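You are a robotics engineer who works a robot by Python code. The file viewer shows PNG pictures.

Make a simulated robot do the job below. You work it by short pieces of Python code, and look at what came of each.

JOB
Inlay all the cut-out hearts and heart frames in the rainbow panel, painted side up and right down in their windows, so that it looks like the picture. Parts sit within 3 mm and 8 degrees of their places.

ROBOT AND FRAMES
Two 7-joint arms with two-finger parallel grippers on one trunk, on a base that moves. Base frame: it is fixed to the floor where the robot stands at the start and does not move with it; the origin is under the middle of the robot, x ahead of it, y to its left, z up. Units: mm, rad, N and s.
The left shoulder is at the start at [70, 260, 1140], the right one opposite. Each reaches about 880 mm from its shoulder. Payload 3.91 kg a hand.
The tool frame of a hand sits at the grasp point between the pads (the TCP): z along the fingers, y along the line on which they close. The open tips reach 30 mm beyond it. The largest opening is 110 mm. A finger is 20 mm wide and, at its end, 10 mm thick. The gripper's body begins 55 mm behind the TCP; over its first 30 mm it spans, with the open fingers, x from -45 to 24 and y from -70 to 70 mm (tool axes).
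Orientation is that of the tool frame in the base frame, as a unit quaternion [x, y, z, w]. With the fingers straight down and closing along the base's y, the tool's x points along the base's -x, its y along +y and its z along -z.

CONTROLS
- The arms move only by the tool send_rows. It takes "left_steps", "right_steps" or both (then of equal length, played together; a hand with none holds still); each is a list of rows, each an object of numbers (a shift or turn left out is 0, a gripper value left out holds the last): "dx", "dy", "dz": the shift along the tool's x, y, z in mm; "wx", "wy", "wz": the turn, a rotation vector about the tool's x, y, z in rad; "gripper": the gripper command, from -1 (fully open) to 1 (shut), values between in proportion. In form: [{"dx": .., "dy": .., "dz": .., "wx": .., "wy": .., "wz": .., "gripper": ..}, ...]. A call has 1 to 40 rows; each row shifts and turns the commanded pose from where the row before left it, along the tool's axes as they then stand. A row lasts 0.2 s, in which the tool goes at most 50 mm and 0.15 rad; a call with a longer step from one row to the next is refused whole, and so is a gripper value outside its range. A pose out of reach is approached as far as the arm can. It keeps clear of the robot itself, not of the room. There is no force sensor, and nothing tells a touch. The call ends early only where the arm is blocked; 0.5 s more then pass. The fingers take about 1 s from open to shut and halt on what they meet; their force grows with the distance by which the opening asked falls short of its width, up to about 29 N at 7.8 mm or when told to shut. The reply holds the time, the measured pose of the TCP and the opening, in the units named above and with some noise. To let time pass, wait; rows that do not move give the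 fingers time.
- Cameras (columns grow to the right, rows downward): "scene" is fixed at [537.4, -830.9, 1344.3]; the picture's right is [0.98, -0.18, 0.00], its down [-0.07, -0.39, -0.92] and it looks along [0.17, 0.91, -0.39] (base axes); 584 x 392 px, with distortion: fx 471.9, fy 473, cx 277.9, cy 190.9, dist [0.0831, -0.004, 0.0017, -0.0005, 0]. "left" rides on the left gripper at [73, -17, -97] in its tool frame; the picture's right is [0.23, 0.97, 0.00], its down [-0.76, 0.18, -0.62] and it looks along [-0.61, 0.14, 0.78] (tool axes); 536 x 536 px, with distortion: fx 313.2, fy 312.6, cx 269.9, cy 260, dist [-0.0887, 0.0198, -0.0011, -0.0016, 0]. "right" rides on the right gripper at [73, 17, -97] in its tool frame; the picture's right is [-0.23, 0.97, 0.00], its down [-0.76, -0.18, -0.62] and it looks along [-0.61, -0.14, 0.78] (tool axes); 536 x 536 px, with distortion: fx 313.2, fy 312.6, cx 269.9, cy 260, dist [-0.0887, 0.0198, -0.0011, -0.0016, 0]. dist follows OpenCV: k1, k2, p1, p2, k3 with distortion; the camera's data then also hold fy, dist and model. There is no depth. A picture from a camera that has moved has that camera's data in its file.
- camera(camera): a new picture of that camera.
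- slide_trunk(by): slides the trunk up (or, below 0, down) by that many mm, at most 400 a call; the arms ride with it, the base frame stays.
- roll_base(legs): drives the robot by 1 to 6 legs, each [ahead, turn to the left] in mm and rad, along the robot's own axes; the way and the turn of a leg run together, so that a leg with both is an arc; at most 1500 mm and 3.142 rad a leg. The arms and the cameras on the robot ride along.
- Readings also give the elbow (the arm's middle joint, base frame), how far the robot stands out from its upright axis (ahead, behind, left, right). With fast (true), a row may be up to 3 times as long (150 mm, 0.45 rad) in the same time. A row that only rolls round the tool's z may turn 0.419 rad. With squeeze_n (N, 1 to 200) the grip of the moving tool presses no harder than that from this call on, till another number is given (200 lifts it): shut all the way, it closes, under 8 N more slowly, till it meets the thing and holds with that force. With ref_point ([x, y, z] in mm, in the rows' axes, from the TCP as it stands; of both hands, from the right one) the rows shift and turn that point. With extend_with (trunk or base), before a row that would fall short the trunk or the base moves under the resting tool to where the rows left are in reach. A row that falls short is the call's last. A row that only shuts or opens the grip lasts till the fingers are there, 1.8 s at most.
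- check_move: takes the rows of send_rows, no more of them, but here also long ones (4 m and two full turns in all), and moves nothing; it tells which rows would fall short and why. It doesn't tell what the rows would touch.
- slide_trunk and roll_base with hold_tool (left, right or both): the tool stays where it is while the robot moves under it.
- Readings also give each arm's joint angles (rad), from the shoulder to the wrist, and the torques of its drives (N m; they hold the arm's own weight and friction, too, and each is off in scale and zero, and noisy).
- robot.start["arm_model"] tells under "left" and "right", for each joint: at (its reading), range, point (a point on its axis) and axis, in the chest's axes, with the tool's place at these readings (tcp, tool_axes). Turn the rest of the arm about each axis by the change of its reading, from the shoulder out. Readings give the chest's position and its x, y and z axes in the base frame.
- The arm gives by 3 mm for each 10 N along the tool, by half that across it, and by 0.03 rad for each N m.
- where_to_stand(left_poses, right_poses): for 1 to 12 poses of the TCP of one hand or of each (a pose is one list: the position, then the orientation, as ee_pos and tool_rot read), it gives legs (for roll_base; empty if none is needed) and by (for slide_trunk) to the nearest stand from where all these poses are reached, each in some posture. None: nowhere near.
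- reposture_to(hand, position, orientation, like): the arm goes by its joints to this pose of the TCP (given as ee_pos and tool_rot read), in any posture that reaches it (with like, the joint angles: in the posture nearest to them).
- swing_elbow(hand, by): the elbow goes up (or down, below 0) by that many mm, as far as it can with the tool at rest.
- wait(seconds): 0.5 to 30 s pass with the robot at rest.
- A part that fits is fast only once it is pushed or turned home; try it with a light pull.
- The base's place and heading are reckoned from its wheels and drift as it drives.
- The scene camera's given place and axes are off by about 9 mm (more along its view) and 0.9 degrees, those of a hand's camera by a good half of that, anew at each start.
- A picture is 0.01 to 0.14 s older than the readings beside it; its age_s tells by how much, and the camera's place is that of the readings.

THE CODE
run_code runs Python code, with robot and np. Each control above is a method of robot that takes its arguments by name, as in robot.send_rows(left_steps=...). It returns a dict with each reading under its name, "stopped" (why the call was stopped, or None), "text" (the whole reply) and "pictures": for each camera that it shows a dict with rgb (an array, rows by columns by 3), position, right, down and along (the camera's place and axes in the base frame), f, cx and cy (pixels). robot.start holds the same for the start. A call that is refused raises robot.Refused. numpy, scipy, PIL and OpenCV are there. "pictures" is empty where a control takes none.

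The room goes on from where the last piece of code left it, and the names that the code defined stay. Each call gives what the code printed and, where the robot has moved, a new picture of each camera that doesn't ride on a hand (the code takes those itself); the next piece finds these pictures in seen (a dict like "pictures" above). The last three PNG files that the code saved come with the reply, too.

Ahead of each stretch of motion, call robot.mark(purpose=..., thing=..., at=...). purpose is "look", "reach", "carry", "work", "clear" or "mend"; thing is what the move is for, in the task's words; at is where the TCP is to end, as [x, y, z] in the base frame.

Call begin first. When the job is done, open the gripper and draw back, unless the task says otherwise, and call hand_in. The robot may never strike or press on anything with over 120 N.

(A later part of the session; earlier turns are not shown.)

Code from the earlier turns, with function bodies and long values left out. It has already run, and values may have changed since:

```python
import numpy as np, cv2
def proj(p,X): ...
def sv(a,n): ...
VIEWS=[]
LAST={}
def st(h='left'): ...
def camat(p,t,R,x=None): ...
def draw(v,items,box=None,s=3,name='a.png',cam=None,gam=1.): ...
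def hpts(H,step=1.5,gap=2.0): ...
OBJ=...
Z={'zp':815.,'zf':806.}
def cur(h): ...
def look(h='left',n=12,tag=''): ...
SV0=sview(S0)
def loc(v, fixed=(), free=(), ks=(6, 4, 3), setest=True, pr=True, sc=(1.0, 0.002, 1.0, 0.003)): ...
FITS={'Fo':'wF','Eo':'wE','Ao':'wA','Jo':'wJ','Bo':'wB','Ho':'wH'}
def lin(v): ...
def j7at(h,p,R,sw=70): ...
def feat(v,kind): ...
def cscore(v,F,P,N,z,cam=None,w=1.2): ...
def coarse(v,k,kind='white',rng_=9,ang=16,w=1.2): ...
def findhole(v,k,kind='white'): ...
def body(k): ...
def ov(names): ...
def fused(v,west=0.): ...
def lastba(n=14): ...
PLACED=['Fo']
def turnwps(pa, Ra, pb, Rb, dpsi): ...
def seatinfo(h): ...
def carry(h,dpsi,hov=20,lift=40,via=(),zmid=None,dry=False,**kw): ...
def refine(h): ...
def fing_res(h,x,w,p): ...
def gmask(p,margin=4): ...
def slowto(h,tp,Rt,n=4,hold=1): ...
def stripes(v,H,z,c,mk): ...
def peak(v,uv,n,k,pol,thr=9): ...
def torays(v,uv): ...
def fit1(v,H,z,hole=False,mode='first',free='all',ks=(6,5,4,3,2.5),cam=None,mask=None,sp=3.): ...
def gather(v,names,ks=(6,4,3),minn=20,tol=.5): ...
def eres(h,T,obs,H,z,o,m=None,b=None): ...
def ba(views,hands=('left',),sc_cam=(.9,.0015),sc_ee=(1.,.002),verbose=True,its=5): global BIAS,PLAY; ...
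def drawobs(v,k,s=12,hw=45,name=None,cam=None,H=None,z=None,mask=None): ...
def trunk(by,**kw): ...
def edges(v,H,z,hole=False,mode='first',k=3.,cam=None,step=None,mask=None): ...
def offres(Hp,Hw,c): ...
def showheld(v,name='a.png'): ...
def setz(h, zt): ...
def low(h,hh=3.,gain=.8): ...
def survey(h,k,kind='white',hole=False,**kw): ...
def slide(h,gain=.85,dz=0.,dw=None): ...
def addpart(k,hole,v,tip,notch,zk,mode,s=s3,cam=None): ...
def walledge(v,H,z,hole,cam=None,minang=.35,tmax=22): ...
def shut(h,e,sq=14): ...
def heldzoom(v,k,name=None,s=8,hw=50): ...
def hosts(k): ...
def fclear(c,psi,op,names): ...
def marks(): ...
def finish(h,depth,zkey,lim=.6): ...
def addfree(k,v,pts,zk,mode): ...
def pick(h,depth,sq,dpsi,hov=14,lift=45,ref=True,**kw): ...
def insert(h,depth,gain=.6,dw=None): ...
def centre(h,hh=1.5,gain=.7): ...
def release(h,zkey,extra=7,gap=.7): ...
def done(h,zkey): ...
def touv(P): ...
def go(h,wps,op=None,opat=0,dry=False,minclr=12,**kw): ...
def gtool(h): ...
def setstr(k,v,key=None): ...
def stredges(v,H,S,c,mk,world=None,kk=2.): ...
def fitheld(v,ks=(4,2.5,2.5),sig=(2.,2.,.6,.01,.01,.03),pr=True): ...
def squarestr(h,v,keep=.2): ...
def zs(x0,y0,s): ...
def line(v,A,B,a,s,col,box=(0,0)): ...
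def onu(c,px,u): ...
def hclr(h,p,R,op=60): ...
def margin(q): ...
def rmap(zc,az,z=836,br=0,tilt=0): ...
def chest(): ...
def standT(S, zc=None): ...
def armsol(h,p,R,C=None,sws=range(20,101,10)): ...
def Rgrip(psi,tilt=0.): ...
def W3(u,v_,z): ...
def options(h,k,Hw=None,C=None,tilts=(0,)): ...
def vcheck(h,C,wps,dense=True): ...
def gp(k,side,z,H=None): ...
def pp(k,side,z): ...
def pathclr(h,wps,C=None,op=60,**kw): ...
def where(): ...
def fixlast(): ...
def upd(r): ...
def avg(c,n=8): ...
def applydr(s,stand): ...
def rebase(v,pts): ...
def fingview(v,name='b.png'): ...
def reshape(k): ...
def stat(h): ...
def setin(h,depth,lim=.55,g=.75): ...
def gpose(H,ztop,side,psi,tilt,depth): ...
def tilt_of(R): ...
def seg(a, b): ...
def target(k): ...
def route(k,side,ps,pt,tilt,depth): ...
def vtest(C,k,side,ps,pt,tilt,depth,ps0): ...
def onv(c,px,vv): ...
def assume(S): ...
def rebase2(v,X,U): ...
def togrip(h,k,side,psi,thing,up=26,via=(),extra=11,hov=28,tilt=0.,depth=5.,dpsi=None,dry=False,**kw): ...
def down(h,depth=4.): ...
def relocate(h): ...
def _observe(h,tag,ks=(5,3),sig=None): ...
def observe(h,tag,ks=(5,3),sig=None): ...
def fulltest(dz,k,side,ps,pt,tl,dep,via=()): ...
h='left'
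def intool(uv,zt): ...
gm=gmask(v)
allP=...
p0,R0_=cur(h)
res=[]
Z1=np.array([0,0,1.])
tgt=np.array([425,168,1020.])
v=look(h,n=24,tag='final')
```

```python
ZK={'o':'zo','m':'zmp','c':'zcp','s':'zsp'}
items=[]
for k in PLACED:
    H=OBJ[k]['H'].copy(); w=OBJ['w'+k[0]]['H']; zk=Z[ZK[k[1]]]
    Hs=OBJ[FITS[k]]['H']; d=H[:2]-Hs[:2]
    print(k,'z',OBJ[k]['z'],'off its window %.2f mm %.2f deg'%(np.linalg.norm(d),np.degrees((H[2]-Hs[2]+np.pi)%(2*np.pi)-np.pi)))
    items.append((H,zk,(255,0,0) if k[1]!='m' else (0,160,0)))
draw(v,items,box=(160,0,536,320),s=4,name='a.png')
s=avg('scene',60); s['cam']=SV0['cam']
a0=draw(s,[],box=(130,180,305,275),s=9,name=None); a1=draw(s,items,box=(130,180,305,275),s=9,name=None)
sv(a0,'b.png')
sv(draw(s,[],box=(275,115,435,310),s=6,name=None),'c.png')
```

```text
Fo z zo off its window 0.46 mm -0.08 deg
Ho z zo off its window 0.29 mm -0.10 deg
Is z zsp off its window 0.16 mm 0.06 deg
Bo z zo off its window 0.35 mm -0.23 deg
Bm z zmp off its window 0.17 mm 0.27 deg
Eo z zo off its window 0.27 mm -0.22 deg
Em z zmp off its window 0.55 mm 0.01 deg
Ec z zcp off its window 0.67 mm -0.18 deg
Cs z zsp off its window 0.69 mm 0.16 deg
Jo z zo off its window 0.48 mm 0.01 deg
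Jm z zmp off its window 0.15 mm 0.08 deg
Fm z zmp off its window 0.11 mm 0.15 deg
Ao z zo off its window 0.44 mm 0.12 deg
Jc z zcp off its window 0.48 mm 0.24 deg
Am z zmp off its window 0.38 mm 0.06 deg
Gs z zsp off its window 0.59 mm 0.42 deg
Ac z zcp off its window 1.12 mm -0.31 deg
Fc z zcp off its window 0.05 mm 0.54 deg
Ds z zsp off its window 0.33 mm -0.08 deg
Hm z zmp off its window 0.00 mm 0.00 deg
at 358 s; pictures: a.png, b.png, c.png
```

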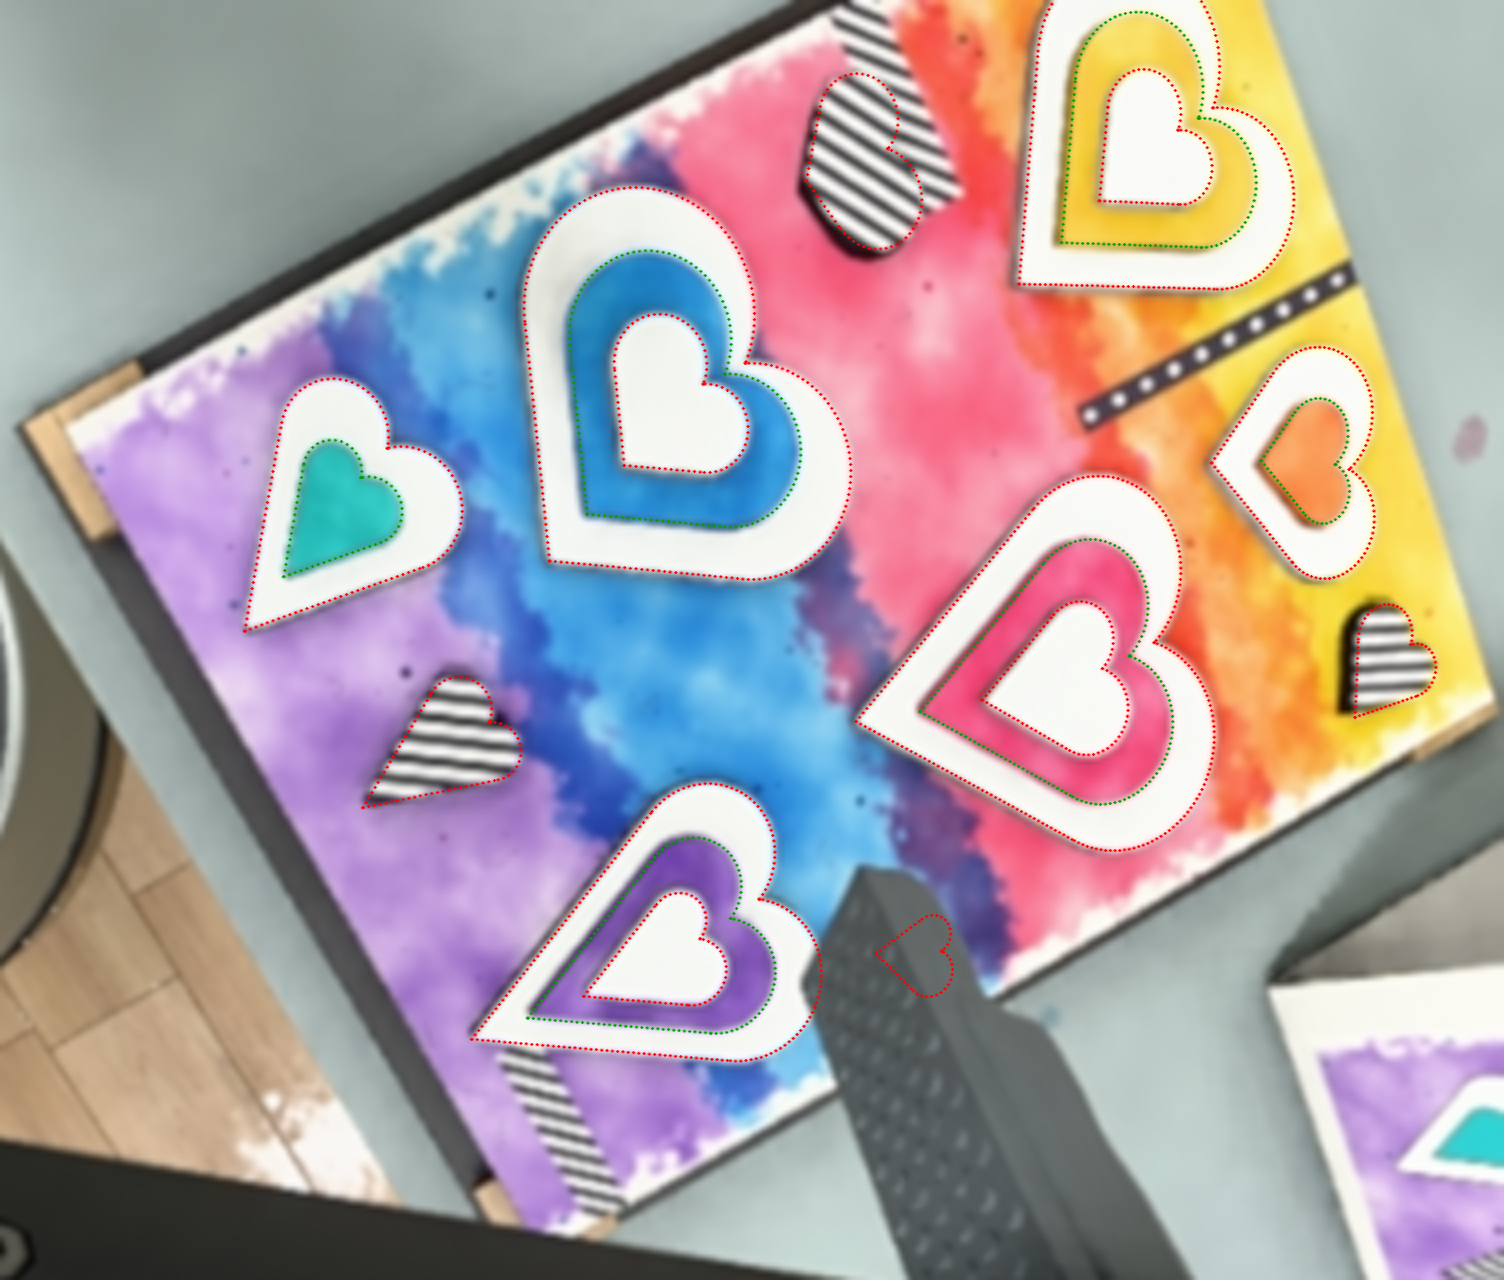

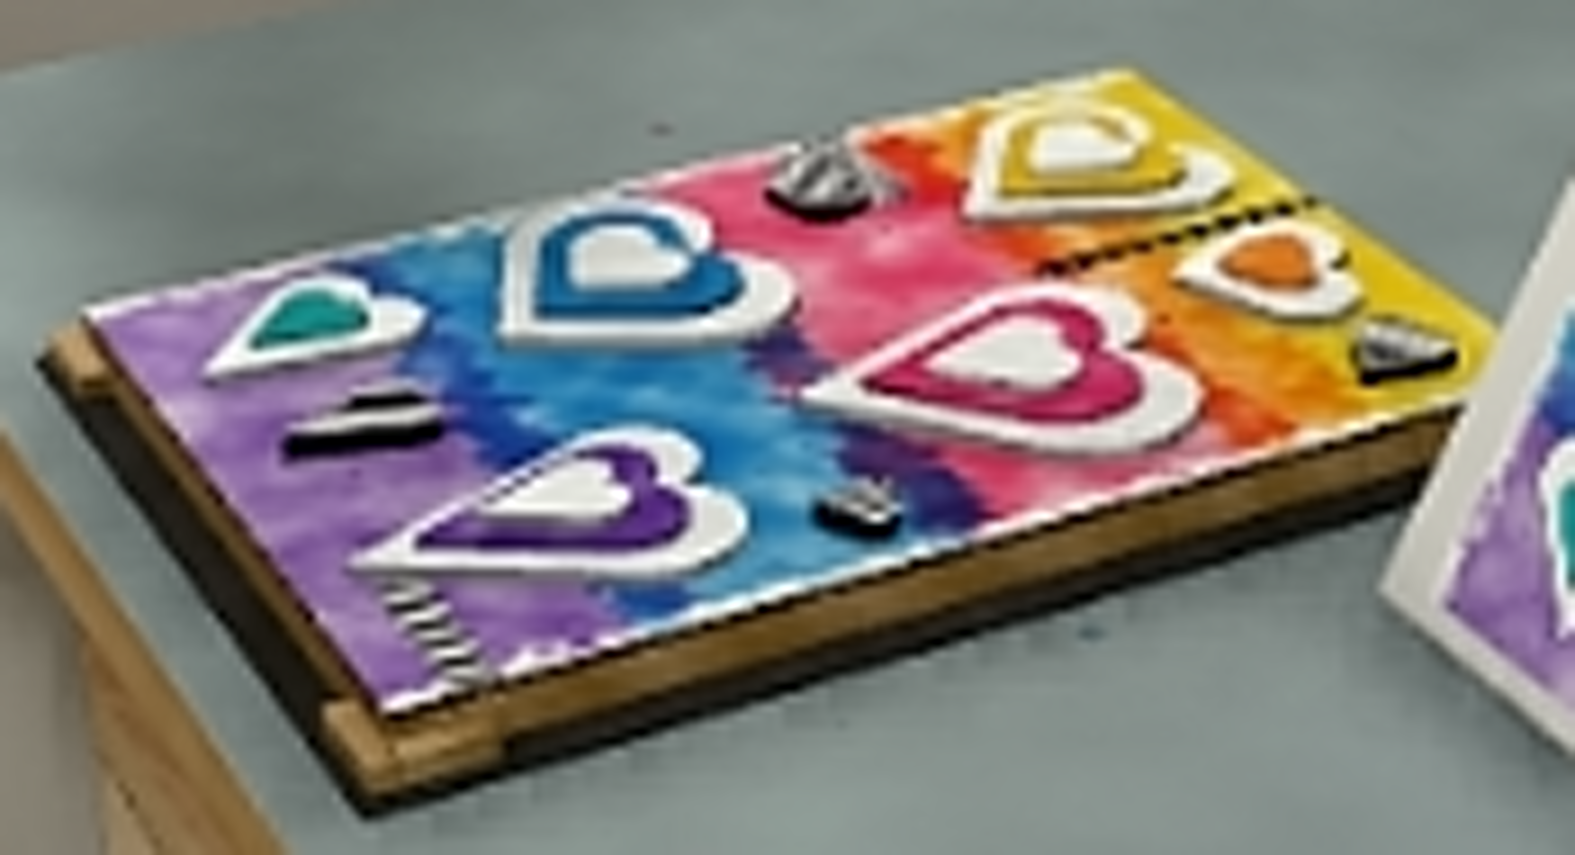

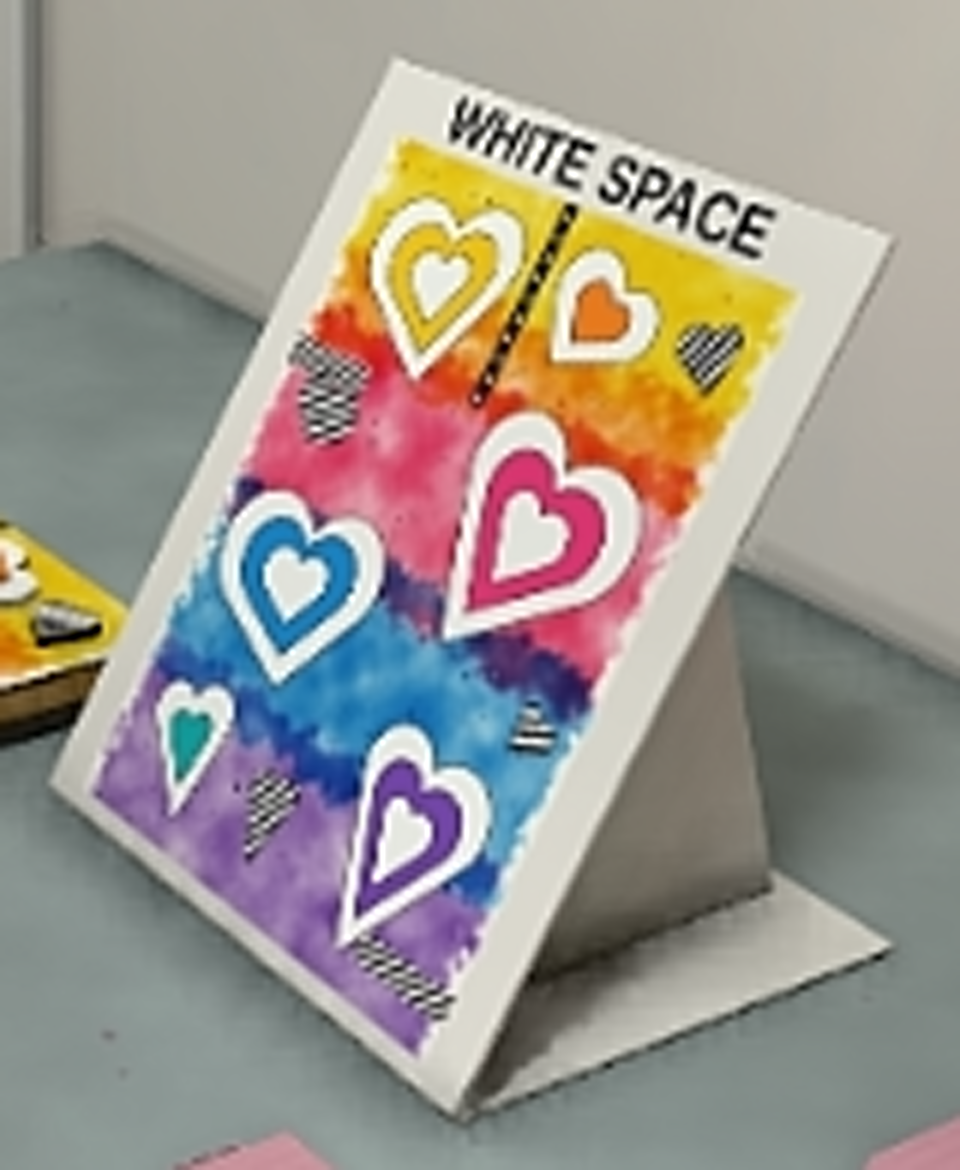

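```python
s0=np.asarray(robot.start['pictures']['scene']['rgb'],np.float32)
bl=(s0+s['rgb'])/2
sv(np.clip(np.vstack([np.hstack([s0,s['rgb']]),np.hstack([bl,np.abs(s0-s['rgb'])*3])]),0,255).astype(np.uint8),'a.png')
off=lambda it:it
box=(148,203,188,233)
a=draw(s,[(OBJ['Hm']['H'],Z['zmp'],(255,0,0)),(OBJ['Ho']['H'],Z['zo'],(0,0,255))],box=box,s=19,name=None)
box=(205,221,245,251)
b=draw(s,[(OBJ['Gs']['H'],Z['zsp'],(255,0,0)),(OBJ['Jo']['H'],Z['zo'],(0,0,255))],box=box,s=19,name=None)
sv(np.hstack([a,b]),'b.png')
print(LAST['left_opening'],LAST['right_opening'],LAST['left_ee_pos'],LAST['right_ee_pos'])
```

```text
109.9 62.6 [424.76, 168.16, 1021.7] [48.97, -225.3, 960.7]
at 358 s; pictures: a.png, b.png
```

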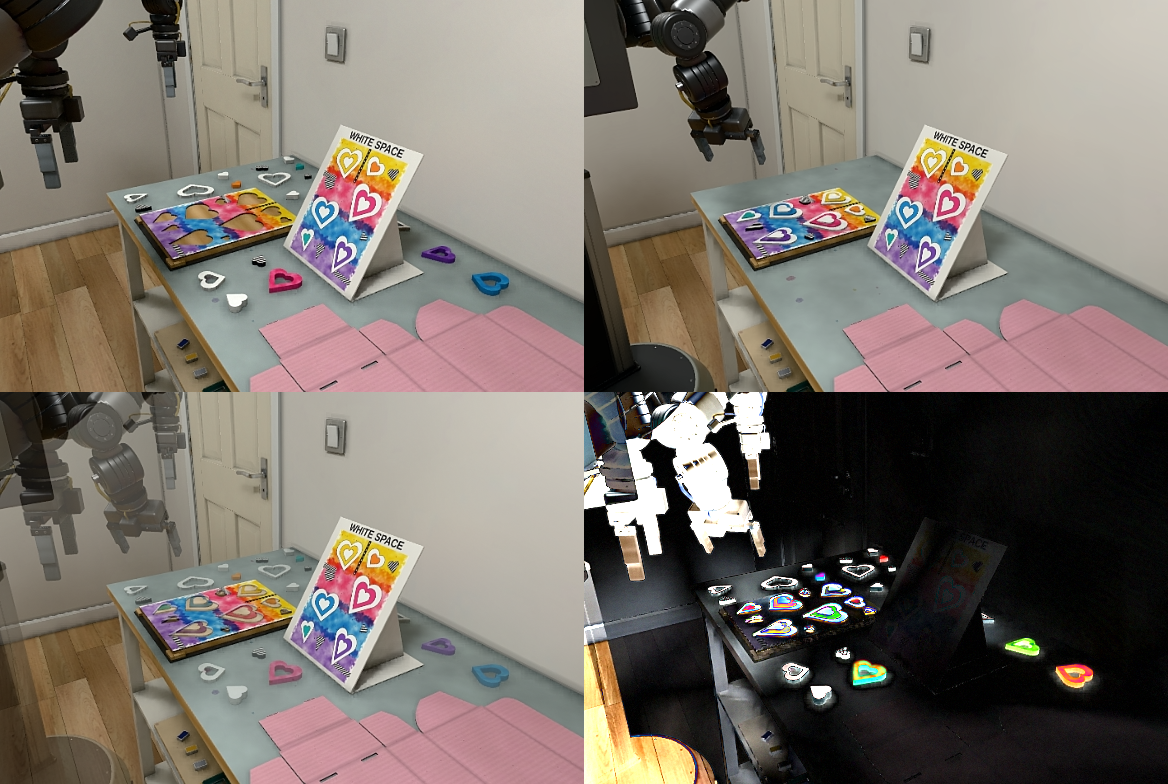

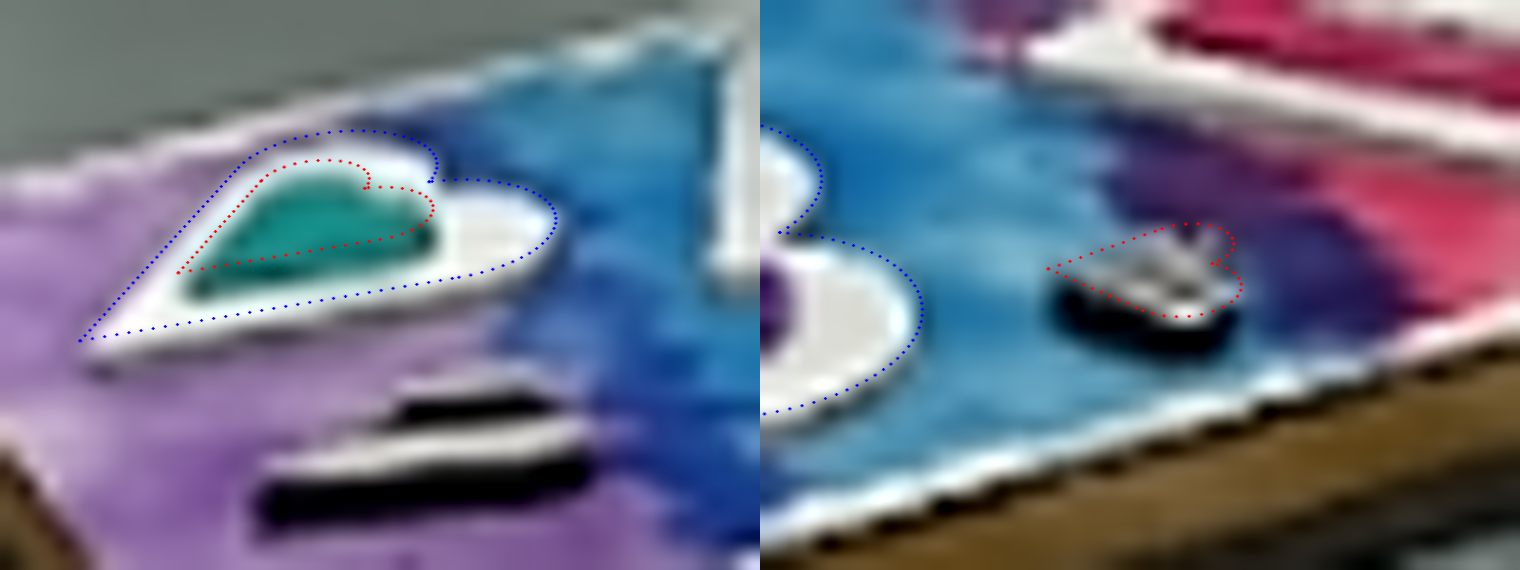

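Request:
hand_in()

```text
Handed in.
```

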